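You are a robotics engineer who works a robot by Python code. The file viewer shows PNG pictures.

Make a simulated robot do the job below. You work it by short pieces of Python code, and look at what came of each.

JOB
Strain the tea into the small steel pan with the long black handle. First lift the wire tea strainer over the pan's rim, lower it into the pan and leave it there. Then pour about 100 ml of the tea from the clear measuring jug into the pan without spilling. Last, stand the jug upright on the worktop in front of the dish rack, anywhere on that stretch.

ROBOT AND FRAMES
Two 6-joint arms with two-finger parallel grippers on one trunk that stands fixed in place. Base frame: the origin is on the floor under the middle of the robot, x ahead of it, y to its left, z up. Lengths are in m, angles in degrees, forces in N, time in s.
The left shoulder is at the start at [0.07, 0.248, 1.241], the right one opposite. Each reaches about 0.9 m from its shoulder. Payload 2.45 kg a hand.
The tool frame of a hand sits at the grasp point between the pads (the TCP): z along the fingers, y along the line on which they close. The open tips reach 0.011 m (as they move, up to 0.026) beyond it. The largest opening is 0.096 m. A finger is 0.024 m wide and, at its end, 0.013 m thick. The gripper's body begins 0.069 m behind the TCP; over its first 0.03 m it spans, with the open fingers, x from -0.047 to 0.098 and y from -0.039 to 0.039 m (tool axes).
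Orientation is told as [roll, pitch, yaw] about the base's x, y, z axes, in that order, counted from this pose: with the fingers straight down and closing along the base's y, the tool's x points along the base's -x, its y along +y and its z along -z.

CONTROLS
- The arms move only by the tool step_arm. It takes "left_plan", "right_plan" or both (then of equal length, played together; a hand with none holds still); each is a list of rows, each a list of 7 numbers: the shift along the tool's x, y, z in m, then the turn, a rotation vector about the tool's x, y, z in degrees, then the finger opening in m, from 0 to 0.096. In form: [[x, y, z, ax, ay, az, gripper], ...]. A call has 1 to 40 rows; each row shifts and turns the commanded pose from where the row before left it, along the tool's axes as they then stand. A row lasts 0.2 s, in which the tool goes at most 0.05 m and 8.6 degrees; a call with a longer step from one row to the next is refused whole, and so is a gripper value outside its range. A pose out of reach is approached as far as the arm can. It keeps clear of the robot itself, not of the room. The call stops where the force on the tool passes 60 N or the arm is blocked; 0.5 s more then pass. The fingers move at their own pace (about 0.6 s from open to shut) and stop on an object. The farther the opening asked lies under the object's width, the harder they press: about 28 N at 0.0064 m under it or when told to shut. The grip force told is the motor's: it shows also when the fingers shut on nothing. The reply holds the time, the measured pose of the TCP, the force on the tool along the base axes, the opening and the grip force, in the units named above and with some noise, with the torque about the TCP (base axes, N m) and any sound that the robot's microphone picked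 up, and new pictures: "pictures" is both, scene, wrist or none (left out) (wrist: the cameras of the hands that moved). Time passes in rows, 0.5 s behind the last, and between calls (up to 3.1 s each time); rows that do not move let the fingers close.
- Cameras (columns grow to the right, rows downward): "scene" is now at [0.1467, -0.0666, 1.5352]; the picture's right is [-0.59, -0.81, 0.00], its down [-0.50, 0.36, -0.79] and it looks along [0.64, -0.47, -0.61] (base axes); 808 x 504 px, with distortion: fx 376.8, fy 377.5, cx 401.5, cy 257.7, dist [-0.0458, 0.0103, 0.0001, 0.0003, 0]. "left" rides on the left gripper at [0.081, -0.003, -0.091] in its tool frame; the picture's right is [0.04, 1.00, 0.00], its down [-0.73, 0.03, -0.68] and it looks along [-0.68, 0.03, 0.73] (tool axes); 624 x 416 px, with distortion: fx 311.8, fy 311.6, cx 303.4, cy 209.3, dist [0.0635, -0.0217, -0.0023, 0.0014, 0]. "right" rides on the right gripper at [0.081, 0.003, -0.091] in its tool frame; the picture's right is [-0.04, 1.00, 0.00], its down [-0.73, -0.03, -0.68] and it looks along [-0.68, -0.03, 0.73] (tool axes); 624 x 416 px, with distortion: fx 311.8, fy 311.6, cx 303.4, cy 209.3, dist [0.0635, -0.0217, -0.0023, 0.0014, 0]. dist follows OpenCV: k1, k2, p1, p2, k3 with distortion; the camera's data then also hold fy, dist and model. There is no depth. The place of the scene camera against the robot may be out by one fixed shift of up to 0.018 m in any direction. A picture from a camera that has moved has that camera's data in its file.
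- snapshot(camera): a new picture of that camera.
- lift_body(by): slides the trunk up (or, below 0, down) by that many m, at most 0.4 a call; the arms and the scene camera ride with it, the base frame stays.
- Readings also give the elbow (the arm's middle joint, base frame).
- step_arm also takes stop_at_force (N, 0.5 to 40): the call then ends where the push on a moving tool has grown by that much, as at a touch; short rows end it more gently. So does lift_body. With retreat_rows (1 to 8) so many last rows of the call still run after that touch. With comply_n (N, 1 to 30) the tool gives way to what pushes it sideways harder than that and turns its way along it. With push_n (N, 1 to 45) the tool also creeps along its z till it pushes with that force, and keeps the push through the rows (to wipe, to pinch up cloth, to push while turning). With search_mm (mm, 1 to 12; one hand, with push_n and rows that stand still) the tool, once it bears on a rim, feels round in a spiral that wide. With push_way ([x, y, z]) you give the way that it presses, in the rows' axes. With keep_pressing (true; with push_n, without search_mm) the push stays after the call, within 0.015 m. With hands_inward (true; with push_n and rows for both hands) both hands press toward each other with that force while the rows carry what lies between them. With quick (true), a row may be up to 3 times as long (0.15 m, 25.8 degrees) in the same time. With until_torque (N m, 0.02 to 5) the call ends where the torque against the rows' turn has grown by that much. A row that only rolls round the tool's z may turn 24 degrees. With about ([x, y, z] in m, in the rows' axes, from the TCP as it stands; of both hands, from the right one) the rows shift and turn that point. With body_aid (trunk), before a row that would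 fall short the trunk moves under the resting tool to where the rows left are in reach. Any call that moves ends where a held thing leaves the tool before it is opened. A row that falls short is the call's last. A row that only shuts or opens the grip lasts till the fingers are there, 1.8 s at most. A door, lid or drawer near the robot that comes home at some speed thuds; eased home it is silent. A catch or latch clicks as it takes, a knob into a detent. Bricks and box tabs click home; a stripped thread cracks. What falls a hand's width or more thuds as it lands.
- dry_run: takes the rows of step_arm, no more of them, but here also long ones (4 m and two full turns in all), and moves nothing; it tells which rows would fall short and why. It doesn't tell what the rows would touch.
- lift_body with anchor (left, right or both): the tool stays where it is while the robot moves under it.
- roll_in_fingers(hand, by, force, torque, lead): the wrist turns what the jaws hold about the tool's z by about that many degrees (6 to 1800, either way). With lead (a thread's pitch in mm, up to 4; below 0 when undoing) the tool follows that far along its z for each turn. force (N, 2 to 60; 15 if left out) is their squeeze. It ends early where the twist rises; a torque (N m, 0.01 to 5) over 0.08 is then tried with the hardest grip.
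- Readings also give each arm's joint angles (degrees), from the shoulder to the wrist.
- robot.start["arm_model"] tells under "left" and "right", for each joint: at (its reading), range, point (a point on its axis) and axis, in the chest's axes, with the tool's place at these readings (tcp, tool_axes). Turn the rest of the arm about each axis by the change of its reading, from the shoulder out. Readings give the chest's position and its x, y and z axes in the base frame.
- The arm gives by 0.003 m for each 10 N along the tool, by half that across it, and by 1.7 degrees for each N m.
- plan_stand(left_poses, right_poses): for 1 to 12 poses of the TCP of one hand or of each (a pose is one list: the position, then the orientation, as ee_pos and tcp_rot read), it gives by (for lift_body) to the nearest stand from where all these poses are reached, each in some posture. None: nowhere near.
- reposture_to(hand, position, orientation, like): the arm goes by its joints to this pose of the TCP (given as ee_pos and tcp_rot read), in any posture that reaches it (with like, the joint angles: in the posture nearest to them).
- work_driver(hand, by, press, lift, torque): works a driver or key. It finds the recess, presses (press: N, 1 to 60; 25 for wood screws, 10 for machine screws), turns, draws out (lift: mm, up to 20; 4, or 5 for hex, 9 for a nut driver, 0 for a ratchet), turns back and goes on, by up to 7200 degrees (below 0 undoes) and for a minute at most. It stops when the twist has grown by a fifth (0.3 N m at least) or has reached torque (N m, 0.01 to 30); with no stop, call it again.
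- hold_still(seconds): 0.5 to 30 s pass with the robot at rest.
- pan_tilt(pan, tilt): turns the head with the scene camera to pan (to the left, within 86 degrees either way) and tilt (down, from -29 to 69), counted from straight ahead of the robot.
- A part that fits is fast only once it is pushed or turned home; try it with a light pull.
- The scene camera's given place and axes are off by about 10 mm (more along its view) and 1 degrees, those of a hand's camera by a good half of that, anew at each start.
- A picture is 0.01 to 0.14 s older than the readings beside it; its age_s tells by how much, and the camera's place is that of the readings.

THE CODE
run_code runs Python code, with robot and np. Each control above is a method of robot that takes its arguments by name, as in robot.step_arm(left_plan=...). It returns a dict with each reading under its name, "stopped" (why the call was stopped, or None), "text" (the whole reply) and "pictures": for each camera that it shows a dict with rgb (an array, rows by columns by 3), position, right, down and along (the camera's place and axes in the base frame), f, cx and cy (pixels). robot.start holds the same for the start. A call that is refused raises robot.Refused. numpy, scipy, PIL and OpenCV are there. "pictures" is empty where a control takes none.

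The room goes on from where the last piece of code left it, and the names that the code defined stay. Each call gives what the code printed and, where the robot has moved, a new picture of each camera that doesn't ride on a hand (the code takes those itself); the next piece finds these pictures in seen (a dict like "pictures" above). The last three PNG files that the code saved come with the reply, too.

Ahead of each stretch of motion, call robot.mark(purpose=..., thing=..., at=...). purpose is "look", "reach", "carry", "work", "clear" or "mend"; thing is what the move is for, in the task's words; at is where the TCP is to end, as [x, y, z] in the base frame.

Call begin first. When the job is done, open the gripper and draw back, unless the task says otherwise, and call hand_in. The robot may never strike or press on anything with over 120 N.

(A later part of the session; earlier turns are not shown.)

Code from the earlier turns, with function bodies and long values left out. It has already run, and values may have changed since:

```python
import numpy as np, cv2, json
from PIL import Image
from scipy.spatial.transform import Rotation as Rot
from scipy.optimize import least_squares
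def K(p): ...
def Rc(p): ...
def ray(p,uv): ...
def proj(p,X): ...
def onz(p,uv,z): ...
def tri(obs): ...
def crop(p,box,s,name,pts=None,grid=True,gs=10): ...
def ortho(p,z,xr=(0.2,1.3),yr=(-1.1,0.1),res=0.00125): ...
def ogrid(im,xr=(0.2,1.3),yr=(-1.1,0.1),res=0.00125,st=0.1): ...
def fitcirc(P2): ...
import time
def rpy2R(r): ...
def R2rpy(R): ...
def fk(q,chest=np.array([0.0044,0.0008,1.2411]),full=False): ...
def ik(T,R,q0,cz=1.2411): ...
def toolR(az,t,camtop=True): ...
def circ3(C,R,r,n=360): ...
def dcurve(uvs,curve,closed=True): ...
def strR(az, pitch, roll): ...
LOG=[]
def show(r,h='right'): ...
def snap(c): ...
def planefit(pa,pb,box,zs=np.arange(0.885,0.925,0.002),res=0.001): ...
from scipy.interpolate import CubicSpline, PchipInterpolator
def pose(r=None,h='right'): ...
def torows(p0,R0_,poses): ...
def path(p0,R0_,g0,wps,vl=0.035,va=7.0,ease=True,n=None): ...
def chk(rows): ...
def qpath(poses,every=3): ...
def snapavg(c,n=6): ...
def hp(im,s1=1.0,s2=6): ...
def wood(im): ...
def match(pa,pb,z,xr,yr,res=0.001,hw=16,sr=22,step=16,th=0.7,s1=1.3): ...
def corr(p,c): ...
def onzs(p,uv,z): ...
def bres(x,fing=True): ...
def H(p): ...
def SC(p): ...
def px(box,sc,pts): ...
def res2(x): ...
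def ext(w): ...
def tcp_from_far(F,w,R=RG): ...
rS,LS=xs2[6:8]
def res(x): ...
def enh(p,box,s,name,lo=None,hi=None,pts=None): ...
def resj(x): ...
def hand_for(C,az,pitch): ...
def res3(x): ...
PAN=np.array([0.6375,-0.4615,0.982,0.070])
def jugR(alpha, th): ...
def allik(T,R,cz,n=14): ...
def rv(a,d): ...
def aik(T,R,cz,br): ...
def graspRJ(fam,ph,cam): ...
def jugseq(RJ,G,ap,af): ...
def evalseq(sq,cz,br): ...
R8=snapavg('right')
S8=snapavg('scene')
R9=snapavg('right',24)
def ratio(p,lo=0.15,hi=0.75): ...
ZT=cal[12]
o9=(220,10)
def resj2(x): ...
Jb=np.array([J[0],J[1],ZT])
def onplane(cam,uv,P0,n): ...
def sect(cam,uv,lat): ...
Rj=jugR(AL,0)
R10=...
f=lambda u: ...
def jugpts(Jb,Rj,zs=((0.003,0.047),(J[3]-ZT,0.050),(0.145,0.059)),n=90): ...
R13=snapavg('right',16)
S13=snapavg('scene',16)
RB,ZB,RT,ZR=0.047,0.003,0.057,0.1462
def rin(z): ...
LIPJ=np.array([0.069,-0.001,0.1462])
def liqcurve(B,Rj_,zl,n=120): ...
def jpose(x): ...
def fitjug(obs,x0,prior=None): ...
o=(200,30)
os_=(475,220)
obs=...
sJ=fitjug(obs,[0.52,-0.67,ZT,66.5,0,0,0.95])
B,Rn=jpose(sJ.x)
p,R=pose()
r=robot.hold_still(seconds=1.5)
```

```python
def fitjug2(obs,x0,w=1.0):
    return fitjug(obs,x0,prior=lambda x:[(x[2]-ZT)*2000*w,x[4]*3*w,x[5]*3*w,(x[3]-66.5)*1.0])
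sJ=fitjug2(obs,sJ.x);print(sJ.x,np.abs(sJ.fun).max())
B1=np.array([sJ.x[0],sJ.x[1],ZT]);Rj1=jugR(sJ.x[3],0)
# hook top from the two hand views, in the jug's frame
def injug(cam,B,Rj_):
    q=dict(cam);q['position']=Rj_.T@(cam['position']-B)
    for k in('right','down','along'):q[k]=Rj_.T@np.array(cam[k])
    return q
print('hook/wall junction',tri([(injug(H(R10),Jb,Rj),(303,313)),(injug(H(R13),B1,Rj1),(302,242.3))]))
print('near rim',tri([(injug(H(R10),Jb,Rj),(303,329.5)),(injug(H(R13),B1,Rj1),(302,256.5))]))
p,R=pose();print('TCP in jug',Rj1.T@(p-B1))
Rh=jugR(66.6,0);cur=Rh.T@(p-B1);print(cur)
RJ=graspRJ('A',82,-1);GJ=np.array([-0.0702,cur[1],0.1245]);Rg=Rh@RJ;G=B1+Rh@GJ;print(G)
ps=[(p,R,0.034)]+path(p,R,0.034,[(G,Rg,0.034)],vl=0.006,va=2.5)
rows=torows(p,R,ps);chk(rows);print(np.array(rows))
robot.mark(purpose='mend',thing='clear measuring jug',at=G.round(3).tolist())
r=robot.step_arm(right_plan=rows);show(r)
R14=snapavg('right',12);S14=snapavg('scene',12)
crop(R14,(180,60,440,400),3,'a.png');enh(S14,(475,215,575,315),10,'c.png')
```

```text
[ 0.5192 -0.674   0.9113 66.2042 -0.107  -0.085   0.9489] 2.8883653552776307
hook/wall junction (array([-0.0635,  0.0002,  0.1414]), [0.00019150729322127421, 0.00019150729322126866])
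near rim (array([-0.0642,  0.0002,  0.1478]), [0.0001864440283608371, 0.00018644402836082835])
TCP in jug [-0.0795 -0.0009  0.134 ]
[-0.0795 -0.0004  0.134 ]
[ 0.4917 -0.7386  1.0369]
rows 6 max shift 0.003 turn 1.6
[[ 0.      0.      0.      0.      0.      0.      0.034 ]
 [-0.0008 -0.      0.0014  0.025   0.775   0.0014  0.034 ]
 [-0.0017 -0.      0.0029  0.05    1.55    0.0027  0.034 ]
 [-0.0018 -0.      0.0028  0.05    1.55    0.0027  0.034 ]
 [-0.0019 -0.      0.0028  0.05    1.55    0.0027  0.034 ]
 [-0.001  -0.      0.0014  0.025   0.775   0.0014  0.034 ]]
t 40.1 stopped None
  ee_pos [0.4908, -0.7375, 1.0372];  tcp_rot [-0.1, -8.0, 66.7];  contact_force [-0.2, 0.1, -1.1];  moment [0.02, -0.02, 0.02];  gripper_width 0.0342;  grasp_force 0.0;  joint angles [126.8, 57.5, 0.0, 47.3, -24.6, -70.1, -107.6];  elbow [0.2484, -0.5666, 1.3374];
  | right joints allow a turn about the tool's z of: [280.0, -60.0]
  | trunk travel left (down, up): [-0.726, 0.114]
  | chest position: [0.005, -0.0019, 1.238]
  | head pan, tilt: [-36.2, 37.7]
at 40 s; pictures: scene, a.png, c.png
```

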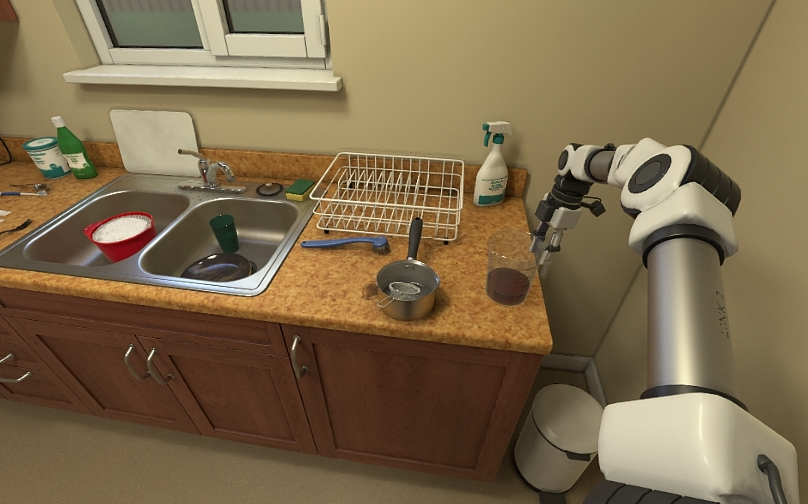

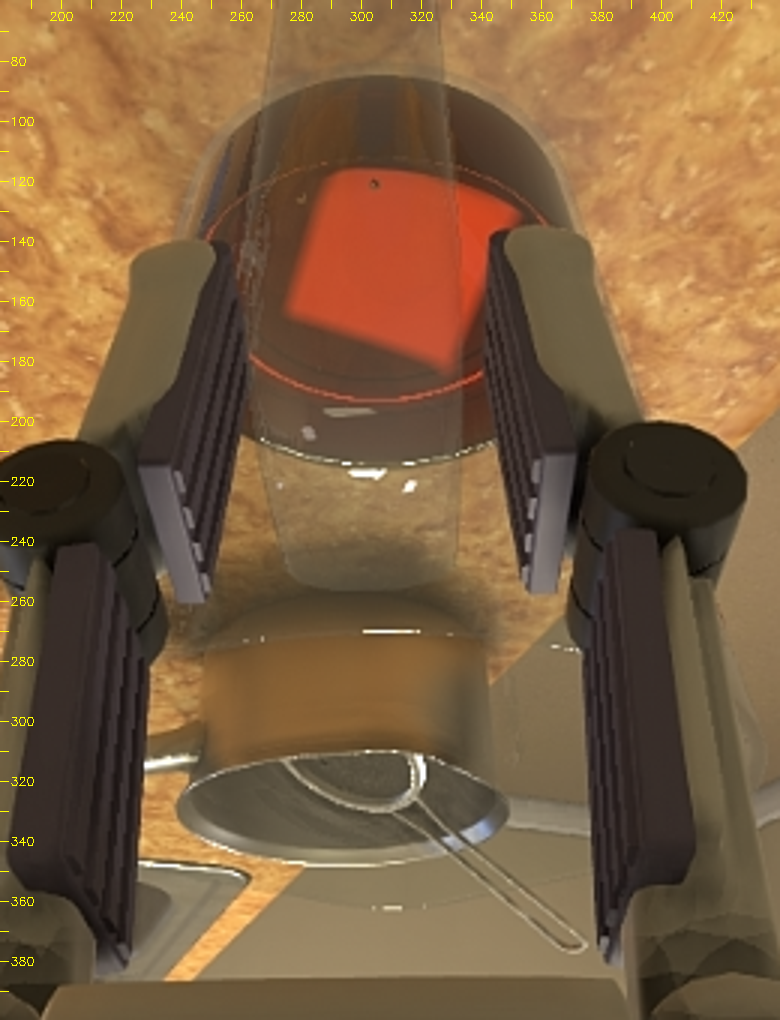

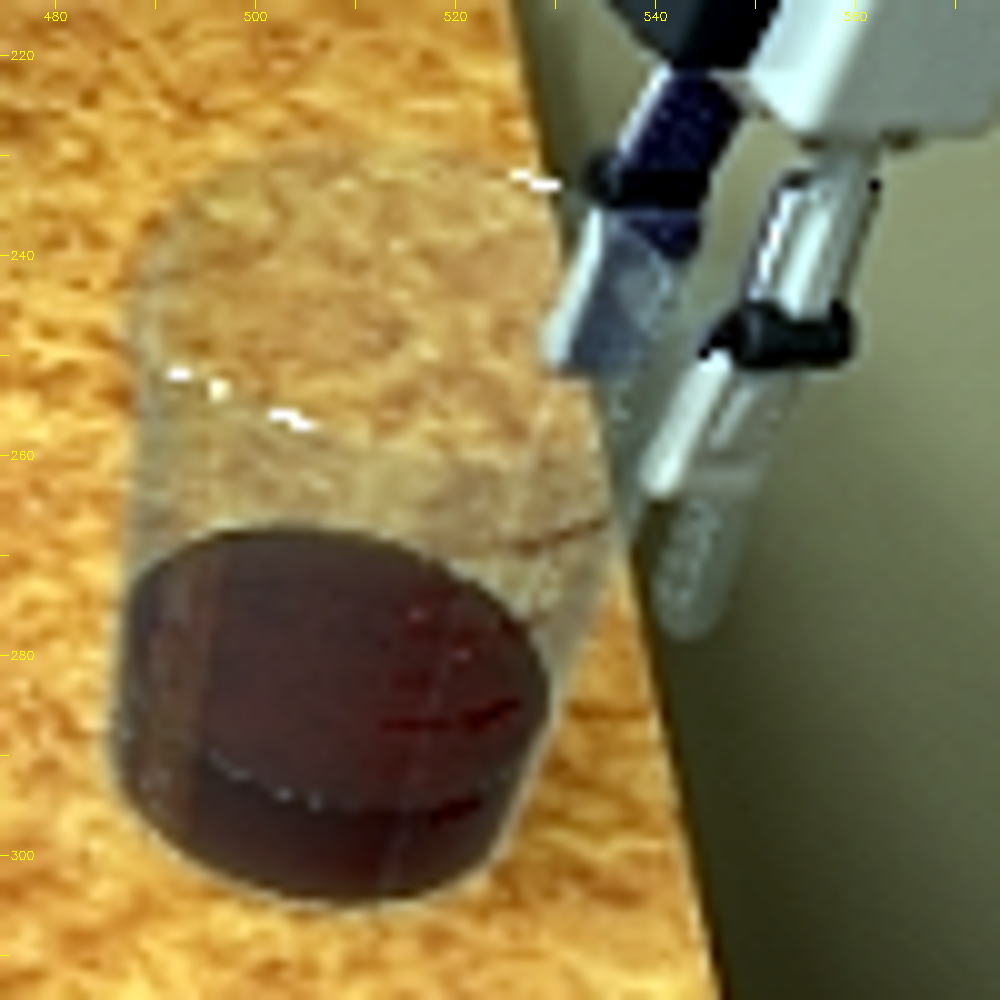

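```python
r=robot.step_arm(right_plan=[[0,0,0,0,0,0,0.0]]*3);show(r);print(r['right_mean force'])
R15=snapavg('right',12)
pg,Rg_=pose();print(Rh.T@(pg-B1))
assert 0.012<r['right_gripper_width']<0.028
robot.mark(purpose='carry',thing='clear measuring jug',at=[0.59,-0.57,1.16])
ps=path(pg,Rg_,0.0,[(pg+[0,0,0.010]+Rh[:,0]*0.002,Rg_,0.0)],vl=0.003)
rows=torows(pg,Rg_,ps)+[[0,0,0,0,0,0,0.0]]*4
r=robot.step_arm(right_plan=rows);show(r);print(r['right_mean force'])
R16=snapavg('right',12);S16=snapavg('scene',10)
Image.fromarray(np.hstack([R15['rgb'][50:390,180:440],R16['rgb'][50:390,180:440]])).resize((1560,1020),Image.BICUBIC).save('a.png')
enh(S16,(475,215,575,315),10,'c.png')
```

```text
t 41.3 stopped None
  ee_pos [0.4906, -0.7367, 1.0356];  tcp_rot [0.0, -8.0, 66.7];  contact_force [0.6, -0.3, -0.1];  moment [0.02, 0.03, 0.04];  gripper_width 0.0202;  grasp_force 28.0;  joint angles [127.0, 57.4, 0.0, 47.5, -24.8, -70.2, -107.4];  elbow [0.2484, -0.5666, 1.3374];
  | right joints allow a turn about the tool's z of: [280.0, -60.0]
  | trunk travel left (down, up): [-0.726, 0.114]
  | chest position: [0.0049, -0.002, 1.238]
  | head pan, tilt: [-36.2, 37.7]
[-0.24, -0.55, 0.62]
[-0.0689  0.0014  0.1232]
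t 43.4 stopped None
  ee_pos [0.492, -0.7378, 1.0454];  tcp_rot [-0.2, -8.2, 66.7];  contact_force [-0.5, 0.8, -3.3];  moment [-0.27, 0.1, 0.0];  gripper_width 0.0202;  grasp_force 27.8;  joint angles [128.4, 57.5, 0.0, 47.6, -25.6, -71.1, -107.0];  elbow [0.2476, -0.5626, 1.3431];
  | right joints allow a turn about the tool's z of: [280.0, -60.0]
  | trunk travel left (down, up): [-0.726, 0.114]
  | chest position: [0.0051, -0.0041, 1.2386]
  | head pan, tilt: [-36.2, 37.7]
[-0.36, 0.2, -4.26]
at 43 s; pictures: scene, a.png, c.png
```

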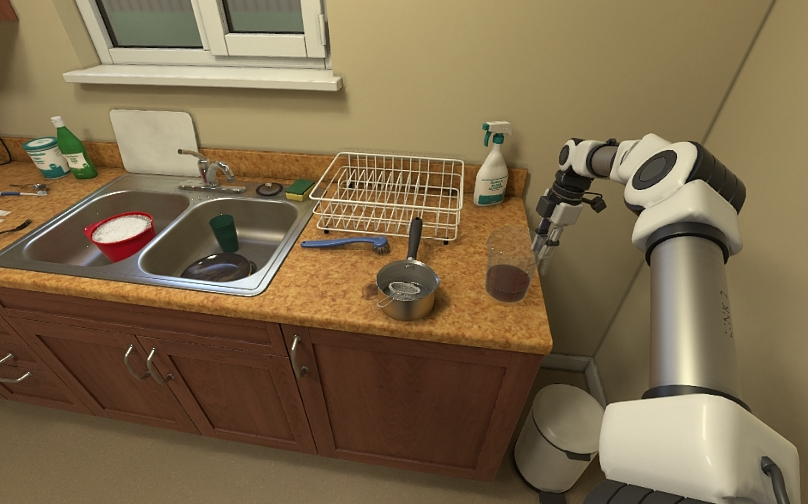

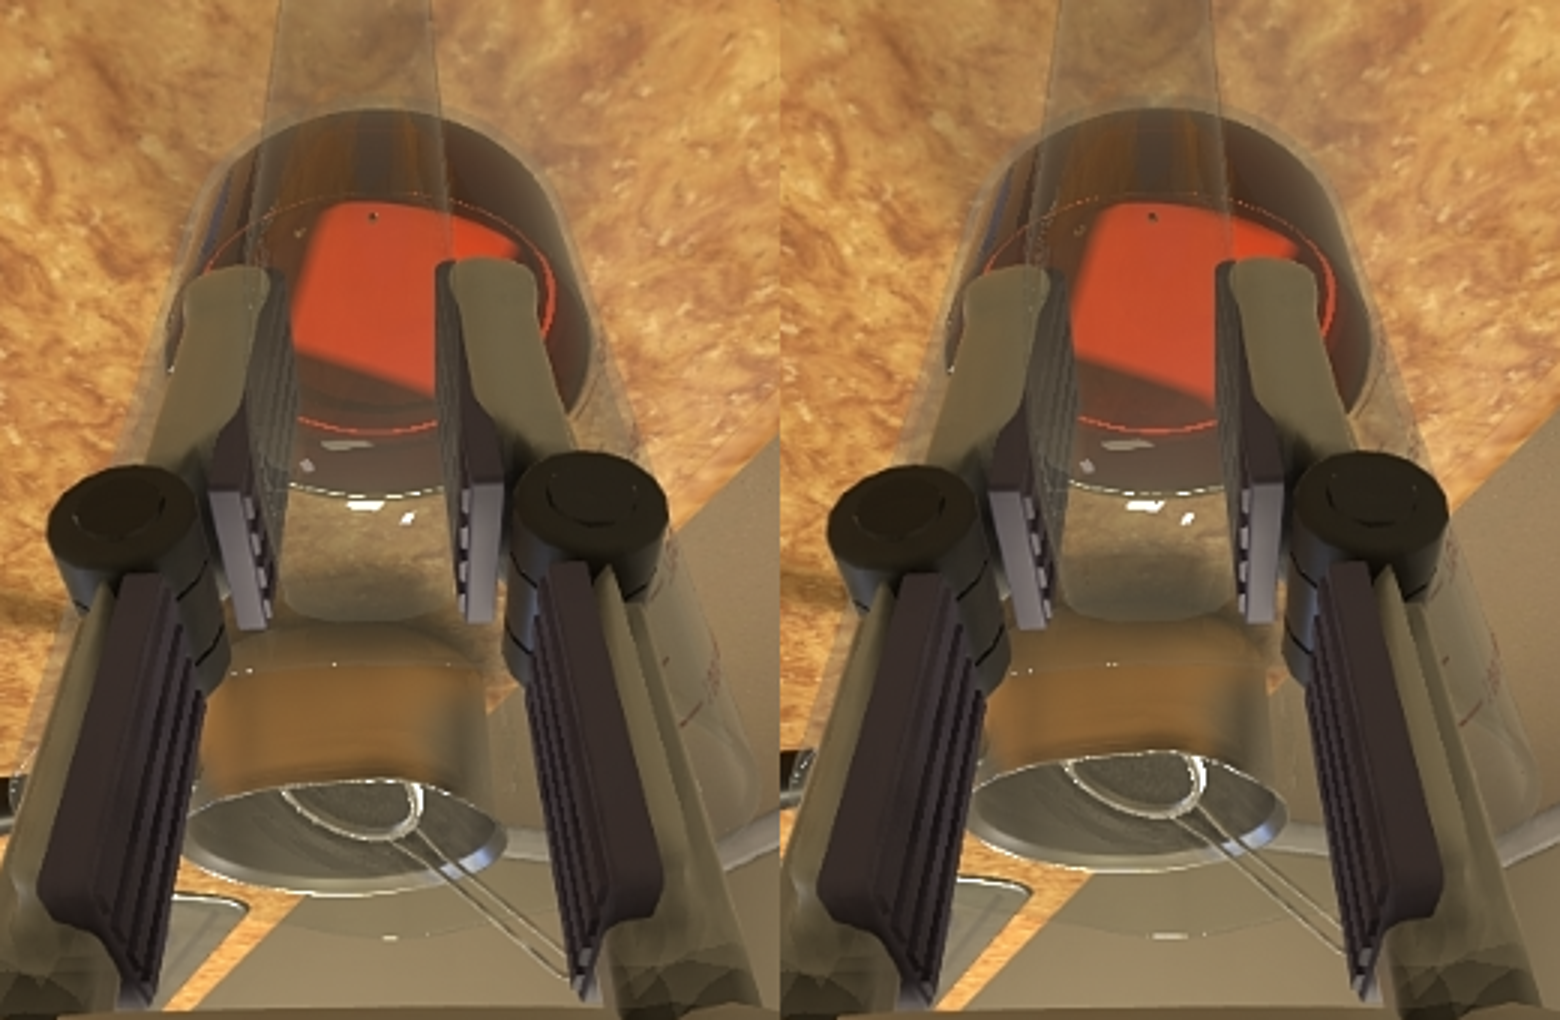

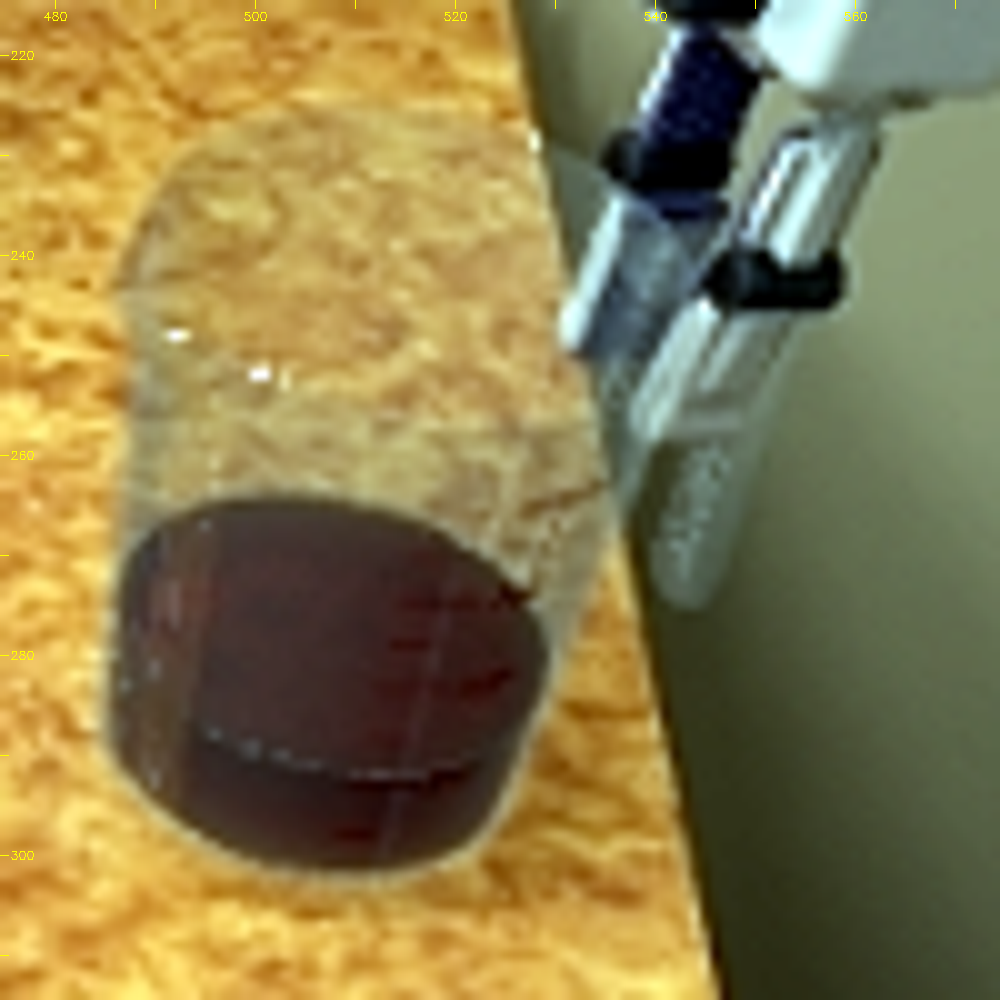

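```python
def edge_scan(img,p0,p1,ch=None,sign=0):
    n=int(np.hypot(*(np.array(p1)-p0))*4)+1;t=np.linspace(0,1,n);pts=np.array(p0)+np.outer(t,np.array(p1)-p0)
    g=img.astype('f4')[...,1] if ch is None else ch
    v=cv2.remap(cv2.GaussianBlur(g,(0,0),0.6),pts[:,0].astype('f4')[None],pts[:,1].astype('f4')[None],cv2.INTER_CUBIC)[0]
    d=np.gradient(v);i=(np.abs(d) if sign==0 else sign*d).argmax();return pts[i]
def bottom_pts(im,c=(306,135),r0=38,r1=62,angs=range(-150,-25,12)):
    return [edge_scan(im,np.array(c)+r0*np.array([np.cos(np.radians(a))*1.15,np.sin(np.radians(a))]),np.array(c)+r1*np.array([np.cos(np.radians(a))*1.15,np.sin(np.radians(a))]),sign=1) for a in angs]
bp=bottom_pts(R16['rgb']);print(np.array(bp).round(1))
crop(R16,(220,70,400,230),7,'a.png',bp)
crop(R16,(220,230,400,385),7,'b.png')
```

```text
[[254.2 109. ]
 [261.3 100. ]
 [271.6  93.9]
 [282.5  89.1]
 [294.   86.1]
 [306.   85.2]
 [317.9  86.3]
 [329.5  89.1]
 [340.2  94.1]
 [349.9 100.6]
 [358.1 108.9]]
at 43 s; pictures: a.png, b.png
```

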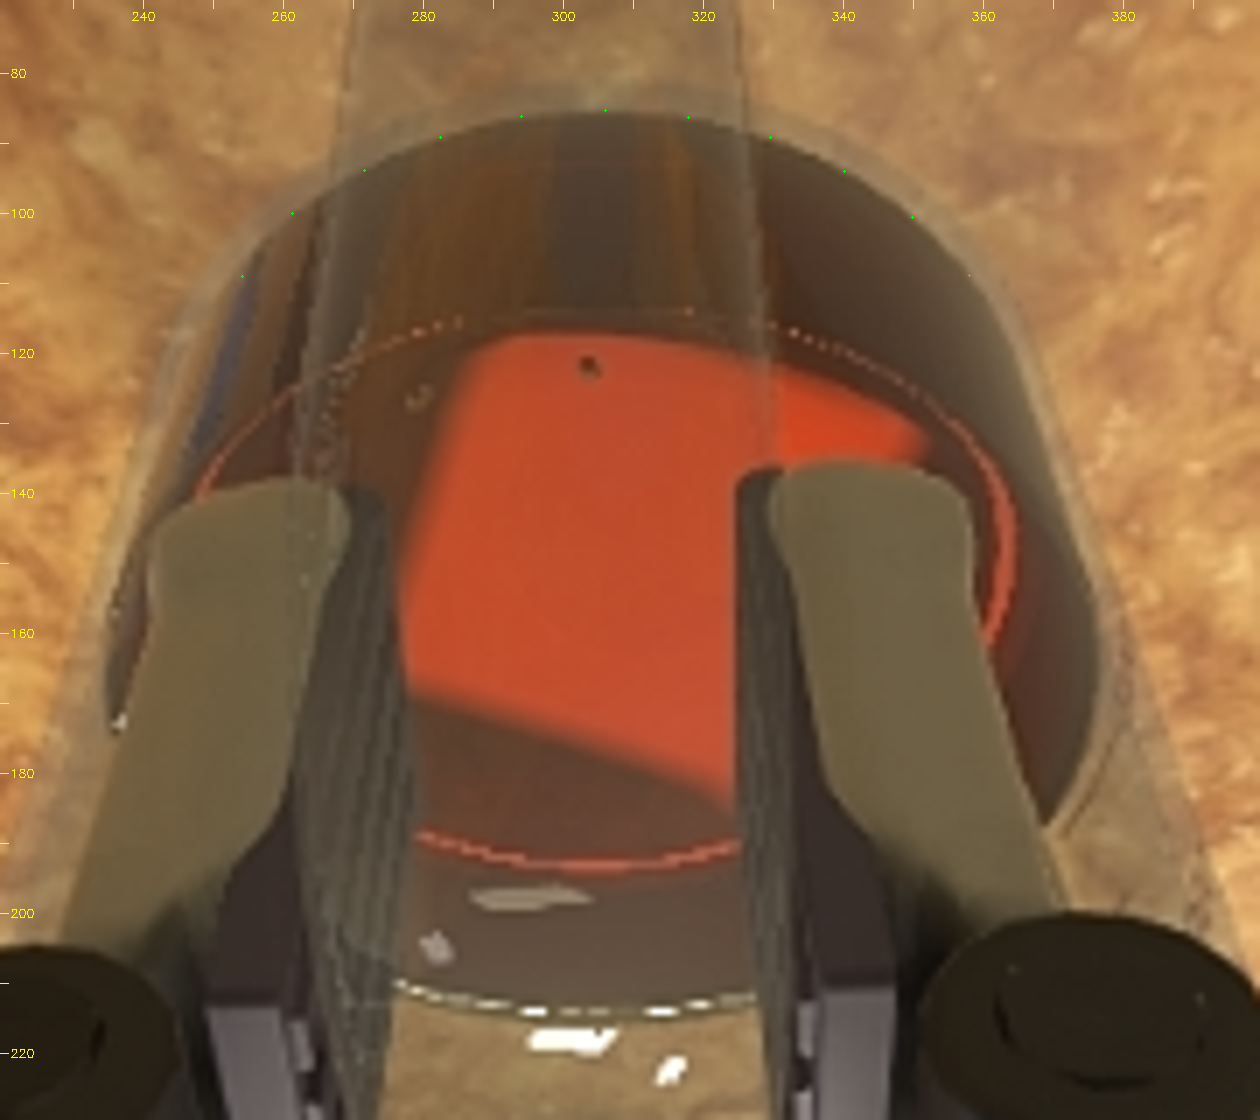

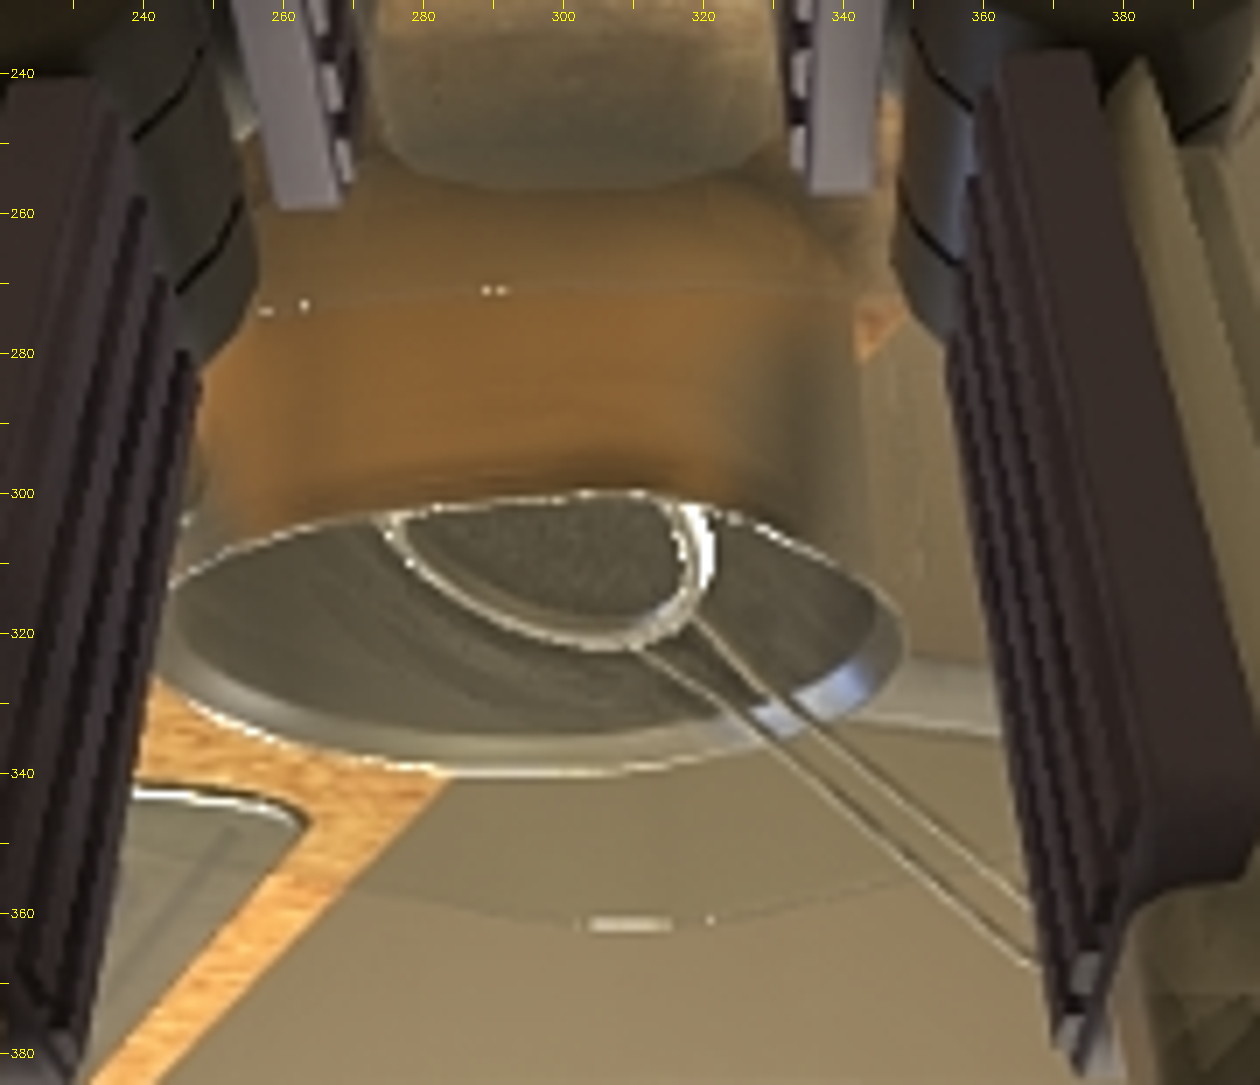

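```python
o=(220,70);o2=(220,230)
liq16=px(o,7,[(400,985),(440,998),(535,1012),(660,1012),(700,1004),(750,992),(1100,660),(1082,745),(1045,825),(108,680),(120,722),(330,372),(420,332),(460,322),(690,312),(795,332),(860,362)])
rim16=px(o2,7,[(266,311),(305,305),(495,291),(700,290),(860,297)])
def obsH(c): return [(c,'bin',bp,1),(c,'liq',liq16,1),(c,'rim',rim16,1),(c,'lip',np.array([309.5,362]),1)]
sJ=fitjug2(obsH(H(R15)),[B1[0],B1[1],ZT,66.5,0,0,0.95]);print(sJ.x,sJ.fun.round(1))
Bq,Rq=jpose(sJ.x)
# jug in the tool frame (R15 was taken with the hand at pg,Rg_)
BT=Rg_.T@(Bq-pg);RJT_=Rg_.T@Rq;LT=BT+RJT_@LIPJ;print(BT,RJT_,LT)
# volume model
gx,gy,gz=np.meshgrid(np.arange(-0.0695,0.07,0.001),np.arange(-0.0695,0.07,0.001),np.arange(ZB+0.0005,ZR,0.001),indexing='ij')
ins=np.hypot(gx,gy)<rin(gz);VOX=np.c_[gx[ins],gy[ins],gz[ins]];print('capacity',len(VOX)/1000)
def vol(B,Rj_,zl): return np.clip((zl-(VOX@Rj_[2]+B[2]))/0.001+0.5,0,1).sum()/1000
V0=vol(Bq,Rq,sJ.x[6]);print('V0',V0)
for th in range(58,78,1):
    Rt=jugR(0,th);out=[]
    for lx in (0.057,0.063,0.068):
        zl=(Rt@np.array([lx,0,ZR]))[2];out.append(round(vol(np.zeros(3),Rt,zl)))
    print(th,out,end=' | ')
# strainer in the pan
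o3=(350,220)
str8=px(o3,8,[(322,520),(350,500),(430,496),(500,510),(550,540),(570,568),(545,590),(470,593),(380,575),(335,550)])
str16=px(o2,7,[(380,515),(410,572),(470,615),(540,640),(610,650),(670,635),(705,590),(715,540)])
str9=px(o9,4,[(288,995),(305,1030),(345,1063),(400,1077),(445,1068),(470,1030),(460,990)])
def rs(x):
    C=x[:3];R_=strR(*x[3:6]);cc=circ3(C,R_,rS);e=C-R_[:,0]*LS-R_[:,2]*0.0015
    return np.r_[dcurve(str8,proj(SC(S8),cc)),dcurve(str16,proj(H(R16),cc)),dcurve(str9,proj(H(R9),cc)),proj(H(R10),e)[0]-(370.5,354),proj(H(R14),e)[0]-(373.5,376),proj(H(R8),e)[0]-(307.5,171.5)]
ss=least_squares(rs,[0.637,-0.458,0.952,-60,-28,0],x_scale=[.01,.01,.01,5,5,5],loss='soft_l1');print('\nstrainer',ss.x,ss.fun.round(1))
BOWL=ss.x[:3].copy();BR=strR(*ss.x[3:6])
```

```text
[ 0.5201 -0.6708  0.9122 66.6759 -0.034   0.0365  0.9496] [-0.1  0.9  0.   0.   0.2  0.  -0.1  0.  -0.2 -0.   0.3 -0.4 -0.2 -0.6 -0.7 -1.2 -1.5  0.8  0.3  0.8  1.1  0.2 -0.8 -0.2 -0.3 -0.5 -0.3 -1.   0.3  0.3 -0.3
 -0.4  0.2 -0.1  0.1  0.  -0.4 -0.1  0.1  0.2]
[-0.0543 -0.001   0.1323] [[-0.9904 -0.0005 -0.1386]
 [-0.0004  1.     -0.0006]
 [ 0.1386 -0.0006 -0.9904]] [-0.1429 -0.0021 -0.0029]
capacity 1218.02
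V0 251.71494025234472
58 [432, 362, 308] | 59 [410, 340, 286] | 60 [387, 318, 265] | 61 [366, 296, 245] | 62 [344, 276, 225] | 63 [323, 255, 205] | 64 [302, 236, 187] | 65 [282, 216, 169] | 66 [262, 198, 152] | 67 [243, 180, 135] | 68 [224, 162, 119] | 69 [206, 146, 104] | 70 [188, 130, 90] | 71 [171, 114, 77] | 72 [154, 100, 64] | 73 [138, 86, 53] | 74 [123, 72, 42] | 75 [108, 60, 32] | 76 [94, 49, 23] | 77 [80, 38, 16] | 
strainer [  0.64    -0.4579   0.9552 -60.2165 -25.7276   2.8262] [ 0.  -0.3  0.4  1.   0.5 -0.1 -0.7 -0.2  0.7  0.9 -1.4  0.2  0.  -0.6 -0.6 -0.7 -1.1  0.5  0.2  0.8  1.1  0.4  0.   0.2  0.8  0.1 -0.1  0.2 -0.4 -0.2 -0.4]
at 43 s; pictures: none, as the robot has not moved
```

```python
def hand_from_lip(lip,al,th):
    Rj_=jugR(al,th);R=Rj_@RJT_.T;return np.array(lip)-R@LT,R
def jug_from_hand(p,R): return p+R@BT,R@RJT_
aa=np.linspace(0,2*np.pi,72,endpoint=False)
JS=np.array([[(0.0493+0.0094*z/ZR)*np.cos(a),(0.0493+0.0094*z/ZR)*np.sin(a),z] for z in np.linspace(0,ZR,30) for a in aa]+[LIPJ.tolist()]+[[-0.1,y,z] for y in(-.011,.011) for z in np.linspace(0.03,0.13,10)])
OB=np.vstack([circ3(PAN[:3],np.eye(3),0.071,120),circ3(PAN[:3]-[0,0,0.035],np.eye(3),0.066,60),[[0.586,-0.517,0.982]],[BOWL-BR[:,0]*l for l in np.linspace(0,LS,20)],[np.array([0.69,-0.514,0.985])+t*np.array([0.097,-0.097,0.03]) for t in np.linspace(0,1,20)]])
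from scipy.spatial import cKDTree
OT=cKDTree(OB)
def clear(p,R):
    B_,Rj_=jug_from_hand(p,R);P_=B_+JS@Rj_.T;return OT.query(P_)[0].min(),P_[:,2].min()-ZT
AP=62;hp_=np.array([np.cos(np.radians(AP)),np.sin(np.radians(AP)),0])
def lipat(th): 
    l=BOWL-0.010*hp_;l[2]=np.interp(th,[50,56,62,70],[1.036,1.025,1.018,1.013]);return l
p,R=pose();B_,Rj_=jug_from_hand(p,R);l0=p+R@LT;e0=Rot.from_matrix(Rj_).as_euler('ZYX',degrees=True);print(l0,e0)
def lippath(keys,N,a=0.3):
    s=np.array([k[0] for k in keys]);f=PchipInterpolator(s,np.array([[*k[1],k[2],k[3]] for k in keys]))
    u=np.arange(1,N+1)/N
    uu=np.linspace(0,1,1001);v=np.minimum(1,np.minimum(uu,1-uu)/a);v=0.5-0.5*np.cos(np.pi*v);c=np.cumsum(v);c=(c-c[0])/(c[-1]-c[0]);u=np.interp(u,uu,c)
    return [(*hand_from_lip(x[:3],x[3],x[4]),0.0) for x in f(u)]
l1=lipat(56)
keys=[(0,l0,e0[0],e0[1]),(0.2,l0+(l1-l0)*0.2*np.array([1,1,0])+[0,0,0.012],65.5,8),(0.6,l0+(l1-l0)*0.72*np.array([1,1,0])+[0,0,-0.002],63,33),(1,l1,AP,56)]
ps=lippath(keys,24);rows=torows(p,R,ps);chk(rows)
for a,b,g in ps[1::2]: print(a.round(3),(a+b@LT).round(3),np.round(clear(a,b),3),aik(a,b,1.2386,-1).round(0))
for th in (60,64,68,72,76):
    a,b=hand_from_lip(lipat(th),AP,th);print(th,a,np.round(clear(a,b),3),aik(a,b,1.2386,-1).round(0))
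print(robot.dry_run(right_plan=rows)['text'])
```

```text
[ 0.5497 -0.6091  1.0687] [66.6481 -0.2341 -0.1614]
rows 24 max shift 0.018 turn 4.0
[ 0.492 -0.737  1.047] [ 0.55  -0.608  1.069] [0.114 0.011] [ 126.   56.   45.  -23.  -72. -108.]
[ 0.495 -0.731  1.055] [ 0.554 -0.602  1.073] [0.109 0.015] [ 128.   56.   48.  -27.  -71. -105.]
[ 0.501 -0.718  1.07 ] [ 0.562 -0.589  1.079] [0.101 0.023] [133.  55.  53. -33. -70. -98.]
[ 0.511 -0.698  1.086] [ 0.573 -0.57   1.08 ] [0.087 0.028] [136.  51.  59. -41. -68. -89.]
[ 0.525 -0.672  1.101] [ 0.588 -0.546  1.077] [0.071 0.033] [137.  46.  65. -47. -68. -80.]
[ 0.539 -0.643  1.115] [ 0.602 -0.522  1.072] [0.055 0.038] [136.  40.  68. -51. -69. -71.]
[ 0.552 -0.618  1.126] [ 0.613 -0.504  1.066] [0.044 0.043] [134.  34.  69. -53. -71. -65.]
[ 0.564 -0.596  1.132] [ 0.622 -0.49   1.056] [0.035 0.047] [131.  28.  69. -54. -74. -61.]
[ 0.575 -0.575  1.133] [ 0.629 -0.478  1.044] [0.026 0.048] [128.  23.  67. -56. -77. -57.]
[ 0.583 -0.56   1.131] [ 0.633 -0.47   1.032] [0.019 0.048] [125.  20.  66. -56. -80. -55.]
[ 0.587 -0.553  1.13 ] [ 0.635 -0.467  1.026] [0.015 0.047] [123.  18.  65. -57. -81. -54.]
[ 0.588 -0.552  1.129] [ 0.635 -0.467  1.025] [0.015 0.047] [123.  18.  65. -57. -81. -54.]
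60 [ 0.5911 -0.5454  1.1312] [0.016 0.052] [121.  16.  64. -58. -84. -53.]
64 [ 0.5949 -0.5384  1.1336] [0.018 0.058] [120.  15.  62. -60. -86. -52.]
68 [ 0.5988 -0.531   1.1366] [0.02  0.065] [118.  13.  60. -61. -89. -52.]
72 [ 0.6029 -0.5233  1.1402] [0.024 0.074] [116.  11.  59. -63. -92. -52.]
76 [ 0.6071 -0.5153  1.1444] [0.029 0.084] [114.  10.  56. -65. -95. -52.]
every row is in reach
at 43 s; pictures: scene
```

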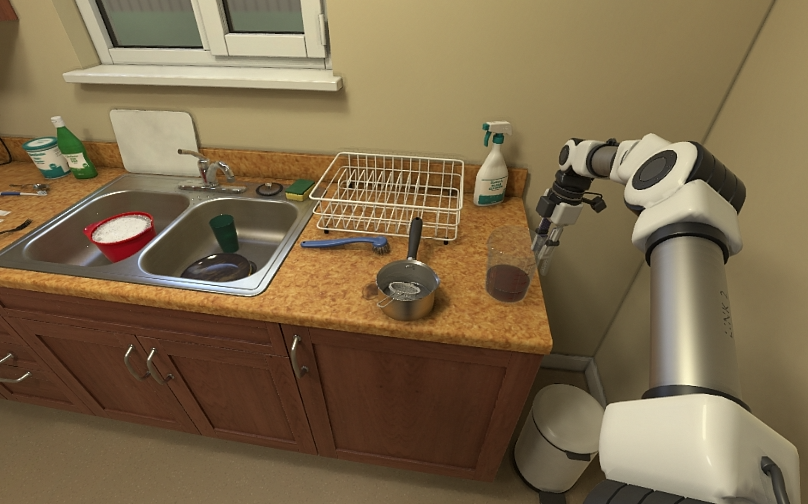

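```python
robot.mark(purpose='carry',thing='clear measuring jug',at=ps[-1][0].round(3).tolist())
r=robot.step_arm(right_plan=rows);show(r)
R17=snapavg('right',6);S17=snapavg('scene',8)
def overlay_pts(p,R,V_=None,zl=None):
    B_,Rj_=jug_from_hand(p,R)
    if zl is None:
        from scipy.optimize import brentq
        zl=brentq(lambda z:vol(B_,Rj_,z)-V_,0.85,1.3,xtol=1e-5)
    return np.vstack([circ3(B_+Rj_[:,2]*ZB,Rj_,RB,50),circ3(B_+Rj_[:,2]*ZR,Rj_,0.0582,60),[B_+Rj_@LIPJ],liqcurve(B_,Rj_,zl,90)]),zl
p,R=pose();P_,zl=overlay_pts(p,R,V0);print('lip',p+R@LT,'level',zl,Rot.from_matrix(R@RJT_).as_euler('ZYX',degrees=True))
crop(R17,(170,60,440,400),3,'a.png');crop(R17,(170,60,440,400),3,'b.png',proj(H(R17),np.vstack([P_,circ3(BOWL,BR,rS,50)])))
crop(S17,(360,215,500,330),8,'c.png',proj(SC(S17),P_))
```

```text
t 48.5 stopped None
  ee_pos [0.5874, -0.5516, 1.1298];  tcp_rot [0.0, 48.0, 62.1];  contact_force [0.5, 0.0, -3.0];  moment [0.04, -0.05, 0.03];  gripper_width 0.0202;  grasp_force 28.0;  joint angles [124.7, 18.3, 0.0, 67.3, -57.6, -80.7, -52.7];  elbow [0.3821, -0.3666, 1.4161];
  | right joints allow a turn about the tool's z of: [220.0, -120.0]
  | trunk travel left (down, up): [-0.726, 0.114]
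  | chest position: [0.0062, -0.0016, 1.2399]
  | head pan, tilt: [-36.2, 37.7]
lip [ 0.6351 -0.4661  1.0256] level 1.0176856238903143 [62.0569 55.966   0.0007]
at 49 s; pictures: scene, a.png, b.png, c.png
```

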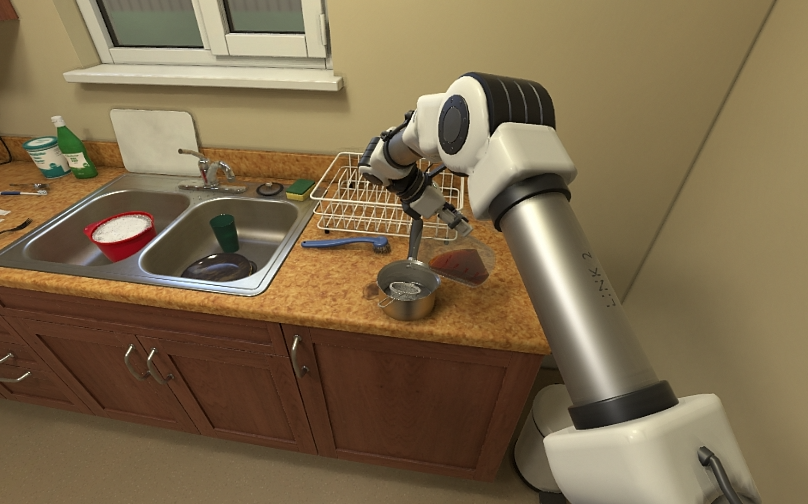

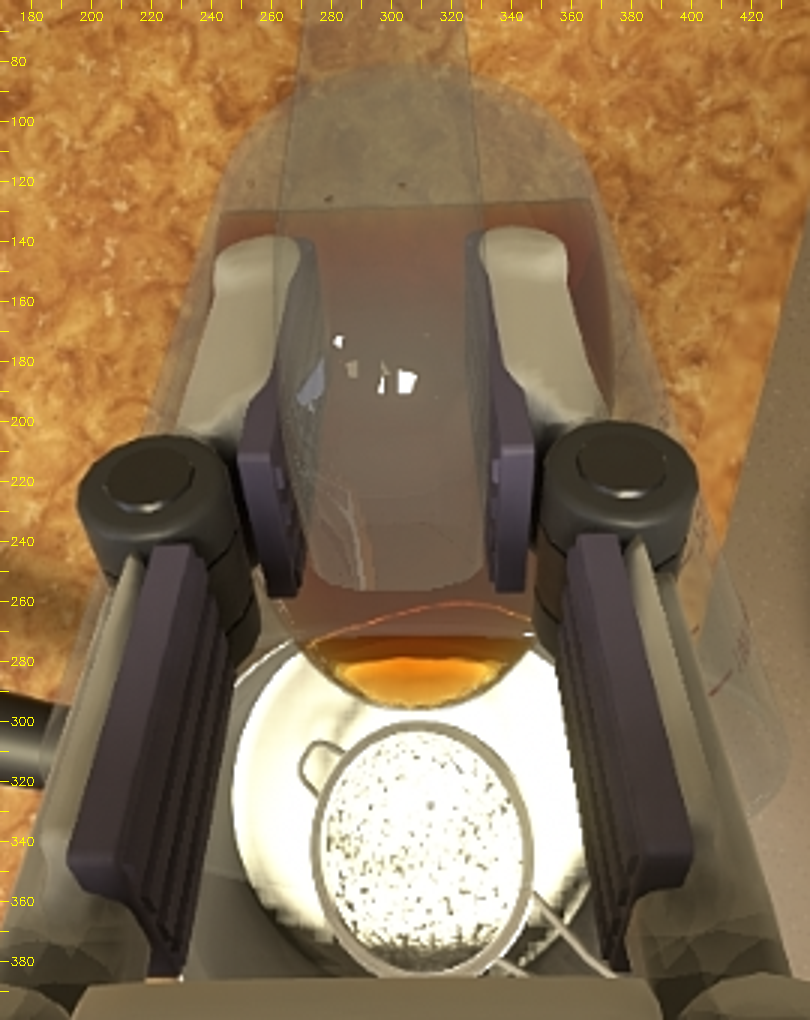

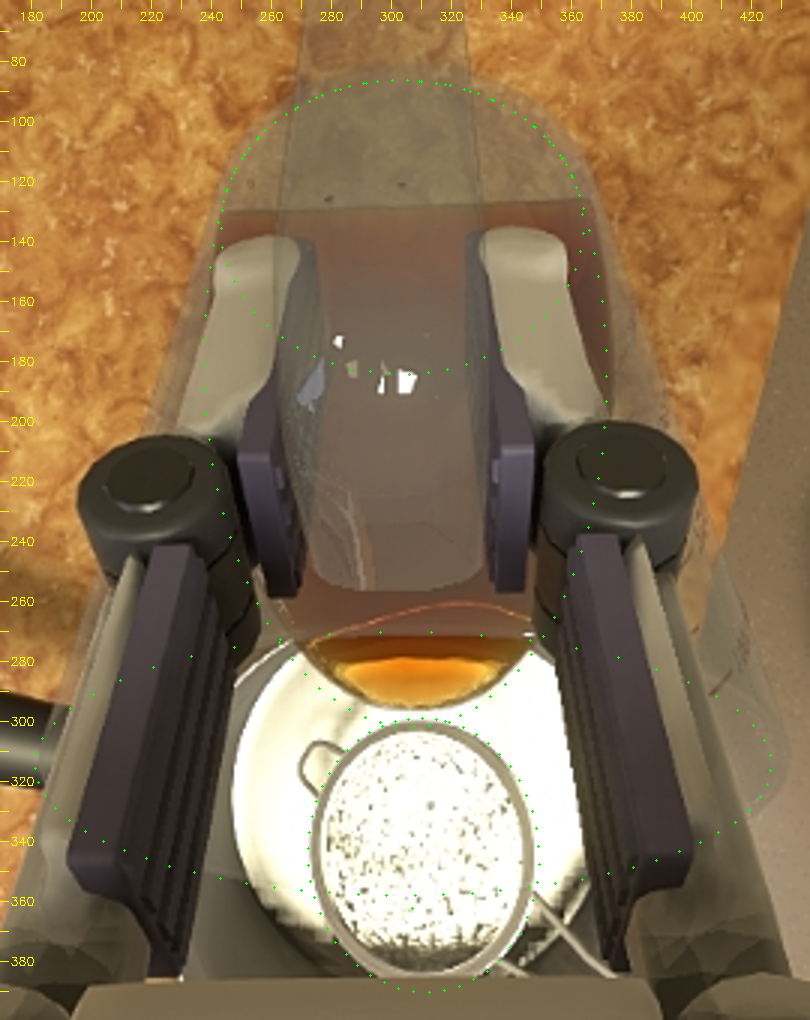

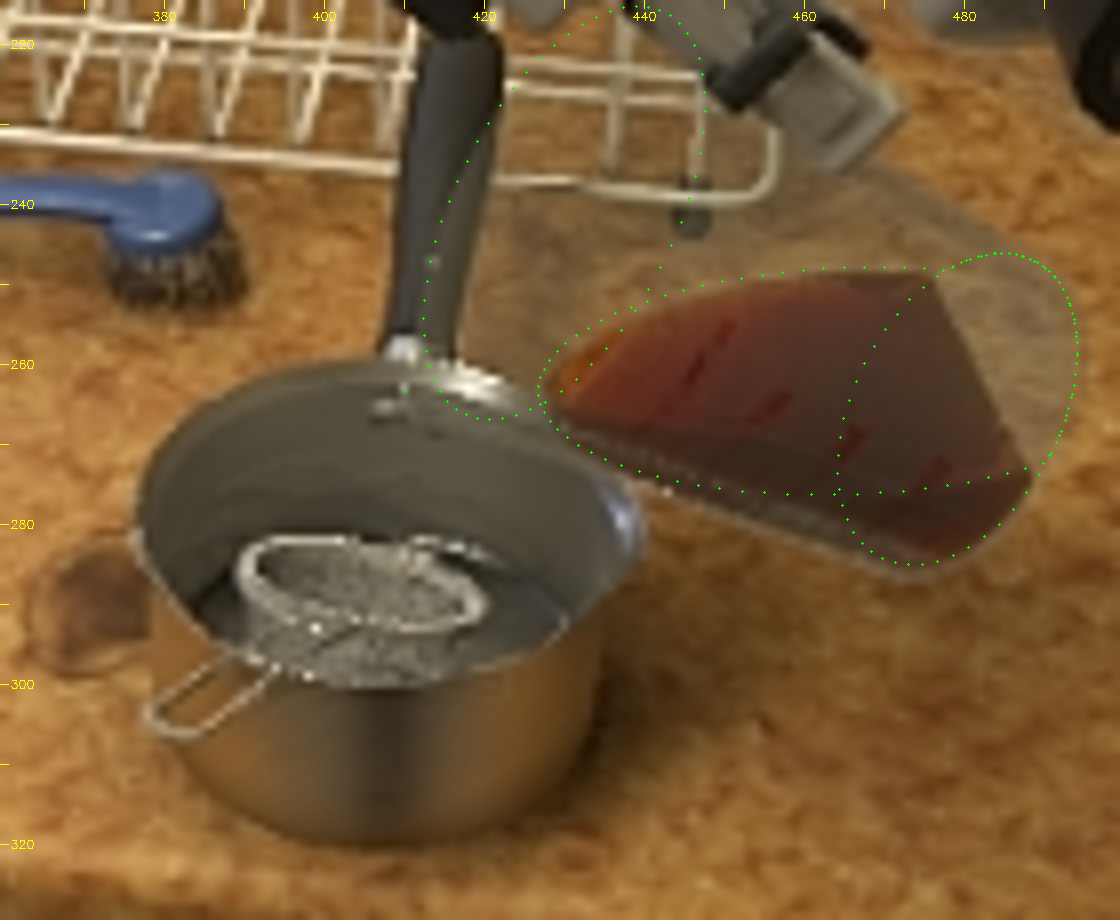

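```python
def chord(im,v0=116,v1=178):
    a=im[:,286:320].astype('f4')
    # undo the slight roll of the camera, then take the median across the strip
    cols=[np.interp(np.arange(v0-8,v1+8)-0.04*(u-303),np.arange(416),im[:,u,1].astype('f4')/ (im[:,u,0].astype('f4')+1)*0+im[:,u,1].astype('f4')) for u in range(284,321)]
    g=np.median(cols,0);g=cv2.GaussianBlur(g[:,None].astype('f4'),(0,0),0.7)[:,0]
    d=np.array([g[i-3:i].mean()-g[i+1:i+4].mean() for i in range(8,len(g)-8)])
    d1=-np.gradient(g)[8:-8];i=d.argmax();j=max(1,i-2)+d1[max(1,i-2):min(len(d1)-1,i+3)].argmax()
    off=0.5*(d1[j-1]-d1[j+1])/(d1[j-1]-2*d1[j]+d1[j+1]-1e-9)
    return v0+j+np.clip(off,-1,1),d[i],g
VS=VOX[::7]
def gauge(pic,p,R):
    v,q,g=chord(pic['rgb']);B_,Rj_=jug_from_hand(p,R)
    o,d=ray(CAMT,(303,v));o=p+R@o;d=R@d;n=Rj_[:,2];X=o+d*((B_+n*ZB-o)@n)/(d@n)
    return np.clip((X[2]-(VS@Rj_[2]+B_[2]))/0.001+0.5,0,1).sum()*7/1000,v,q,X[2]
# hand camera in the tool frame
c=H(R15);CAMT=dict(c);CAMT['position']=Rg_.T@(c['position']-pg)
for k in('right','down','along'):CAMT[k]=Rg_.T@c[k]
p,R=pose()
print('first',gauge(R17,p,R))
for i in range(4):
    pic=snap('right');t0=time.time();print(gauge(pic,p,R),time.time()-t0)
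print(chord(pic['rgb'])[2].round(0))
R18=snapavg('right',8);print(gauge(R18,p,R),'model level',zl)
crop(R18,(230,100,390,320),5,'a.png')
from scipy.optimize import brentq
for th,V_ in ((56,252),(60,252),(63,252),(66,200),(68,152),(56,152)):
    a,b=hand_from_lip(lipat(th),AP,th);B_,Rj_=jug_from_hand(a,b);z=brentq(lambda z:vol(B_,Rj_,z)-V_,0.85,1.3,xtol=1e-5)
    x=(z-B_[2]-ZB*Rj_[2,2])/Rj_[2,0];print(th,V_,'chord X %.4f'%x,proj(CAMT,BT+RJT_@np.array([x,0,ZB]))[0])
```

```text
first (np.float64(209.68574193576538), np.float64(128.0062111285515), np.float32(14.199326), np.float64(1.013582125762585))
(np.float64(209.55714643803), np.float64(128.02404523454607), np.float32(13.955566), np.float64(1.0135688802966312)) 0.008483409881591797
(np.float64(209.76370090543196), np.float64(127.99542391533032), np.float32(13.926521), np.float64(1.013590136756973)) 0.008463382720947266
(np.float64(209.435129829355), np.float64(128.04094874486327), np.float32(15.152748), np.float64(1.013556324628967)) 0.004338502883911133
(np.float64(209.8669383362327), np.float64(127.98114521242678), np.float32(13.750542), np.float64(1.0136007398360865)) 0.004812479019165039
[109. 110. 110. 110. 110. 110. 111. 111. 110. 110. 110. 110. 109. 110. 110. 111. 111. 112. 112. 110. 104.  99.  97.  96.  94.  93.  91.  90.  90.  89.  89.
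  88.  88.  87.  87.  87.  87.  87.  87.  87.  87.  88.  88.  88.  89.  89.  89.  89.  89.  90.  90.  90.  90.  91.  91.  92.  93.  93.  93.  94.  94.  94.
  95.  95.  95.  96.  96.  96.  96.  96.  97.  97.  98.  98.  98.  98.  98.  98.]
(np.float64(209.5197604657588), np.float64(128.02924282103777), np.float32(14.917252), np.float64(1.0135650197501005)) model level 1.0176856238903143
56 252 chord X -0.0182 [304.5268 122.3326]
60 252 chord X -0.0133 [304.811  127.8557]
63 252 chord X -0.0096 [305.0201 131.9136]
66 200 chord X -0.0010 [305.4921 141.0556]
68 152 chord X 0.0063 [305.8679 148.3163]
56 152 chord X -0.0055 [305.248  136.3313]
at 49 s; pictures: a.png
```

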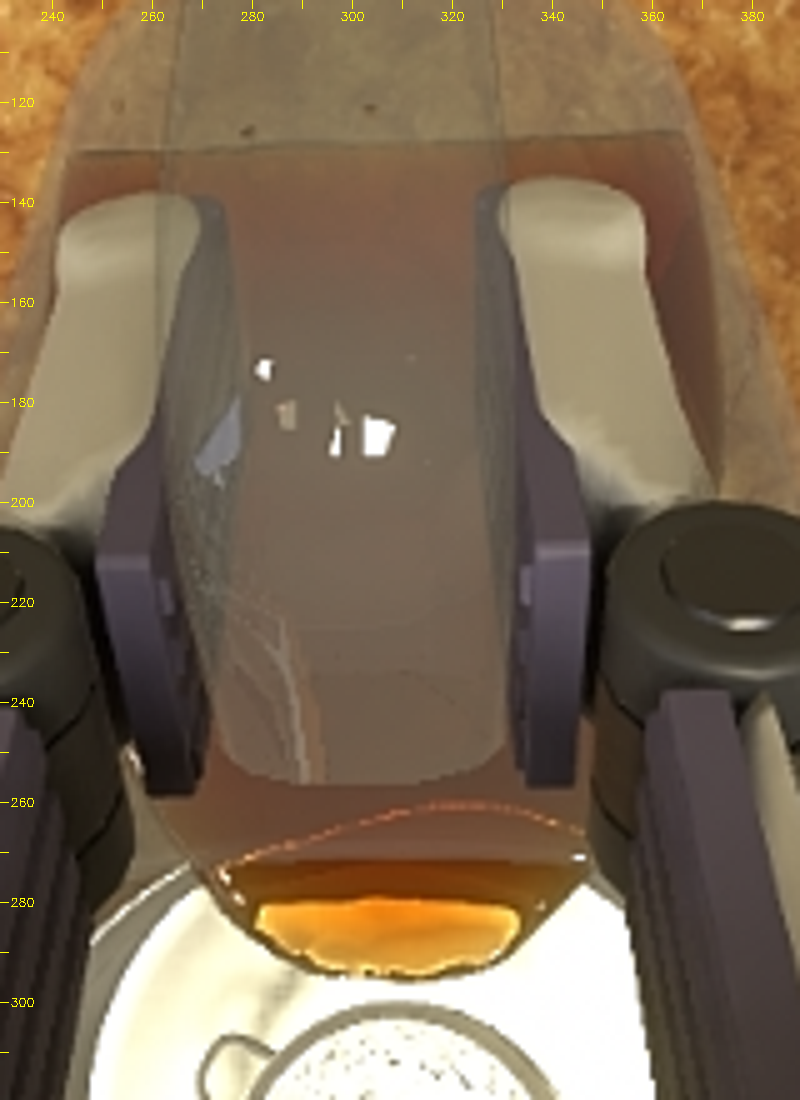

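```python
S18=snapavg('scene',16)
crop(S18,(415,235,500,295),14,'a.png')
R18=snapavg('right',16)
a=R18['rgb'].astype('f4');b=np.clip((a-50)*2.2,0,255).astype('u1')
crop(b,(220,70,400,210),7,'b.png')
crop(R18,(250,250,370,310),10,'c.png')
```

```text
at 49 s; pictures: a.png, b.png, c.png
```

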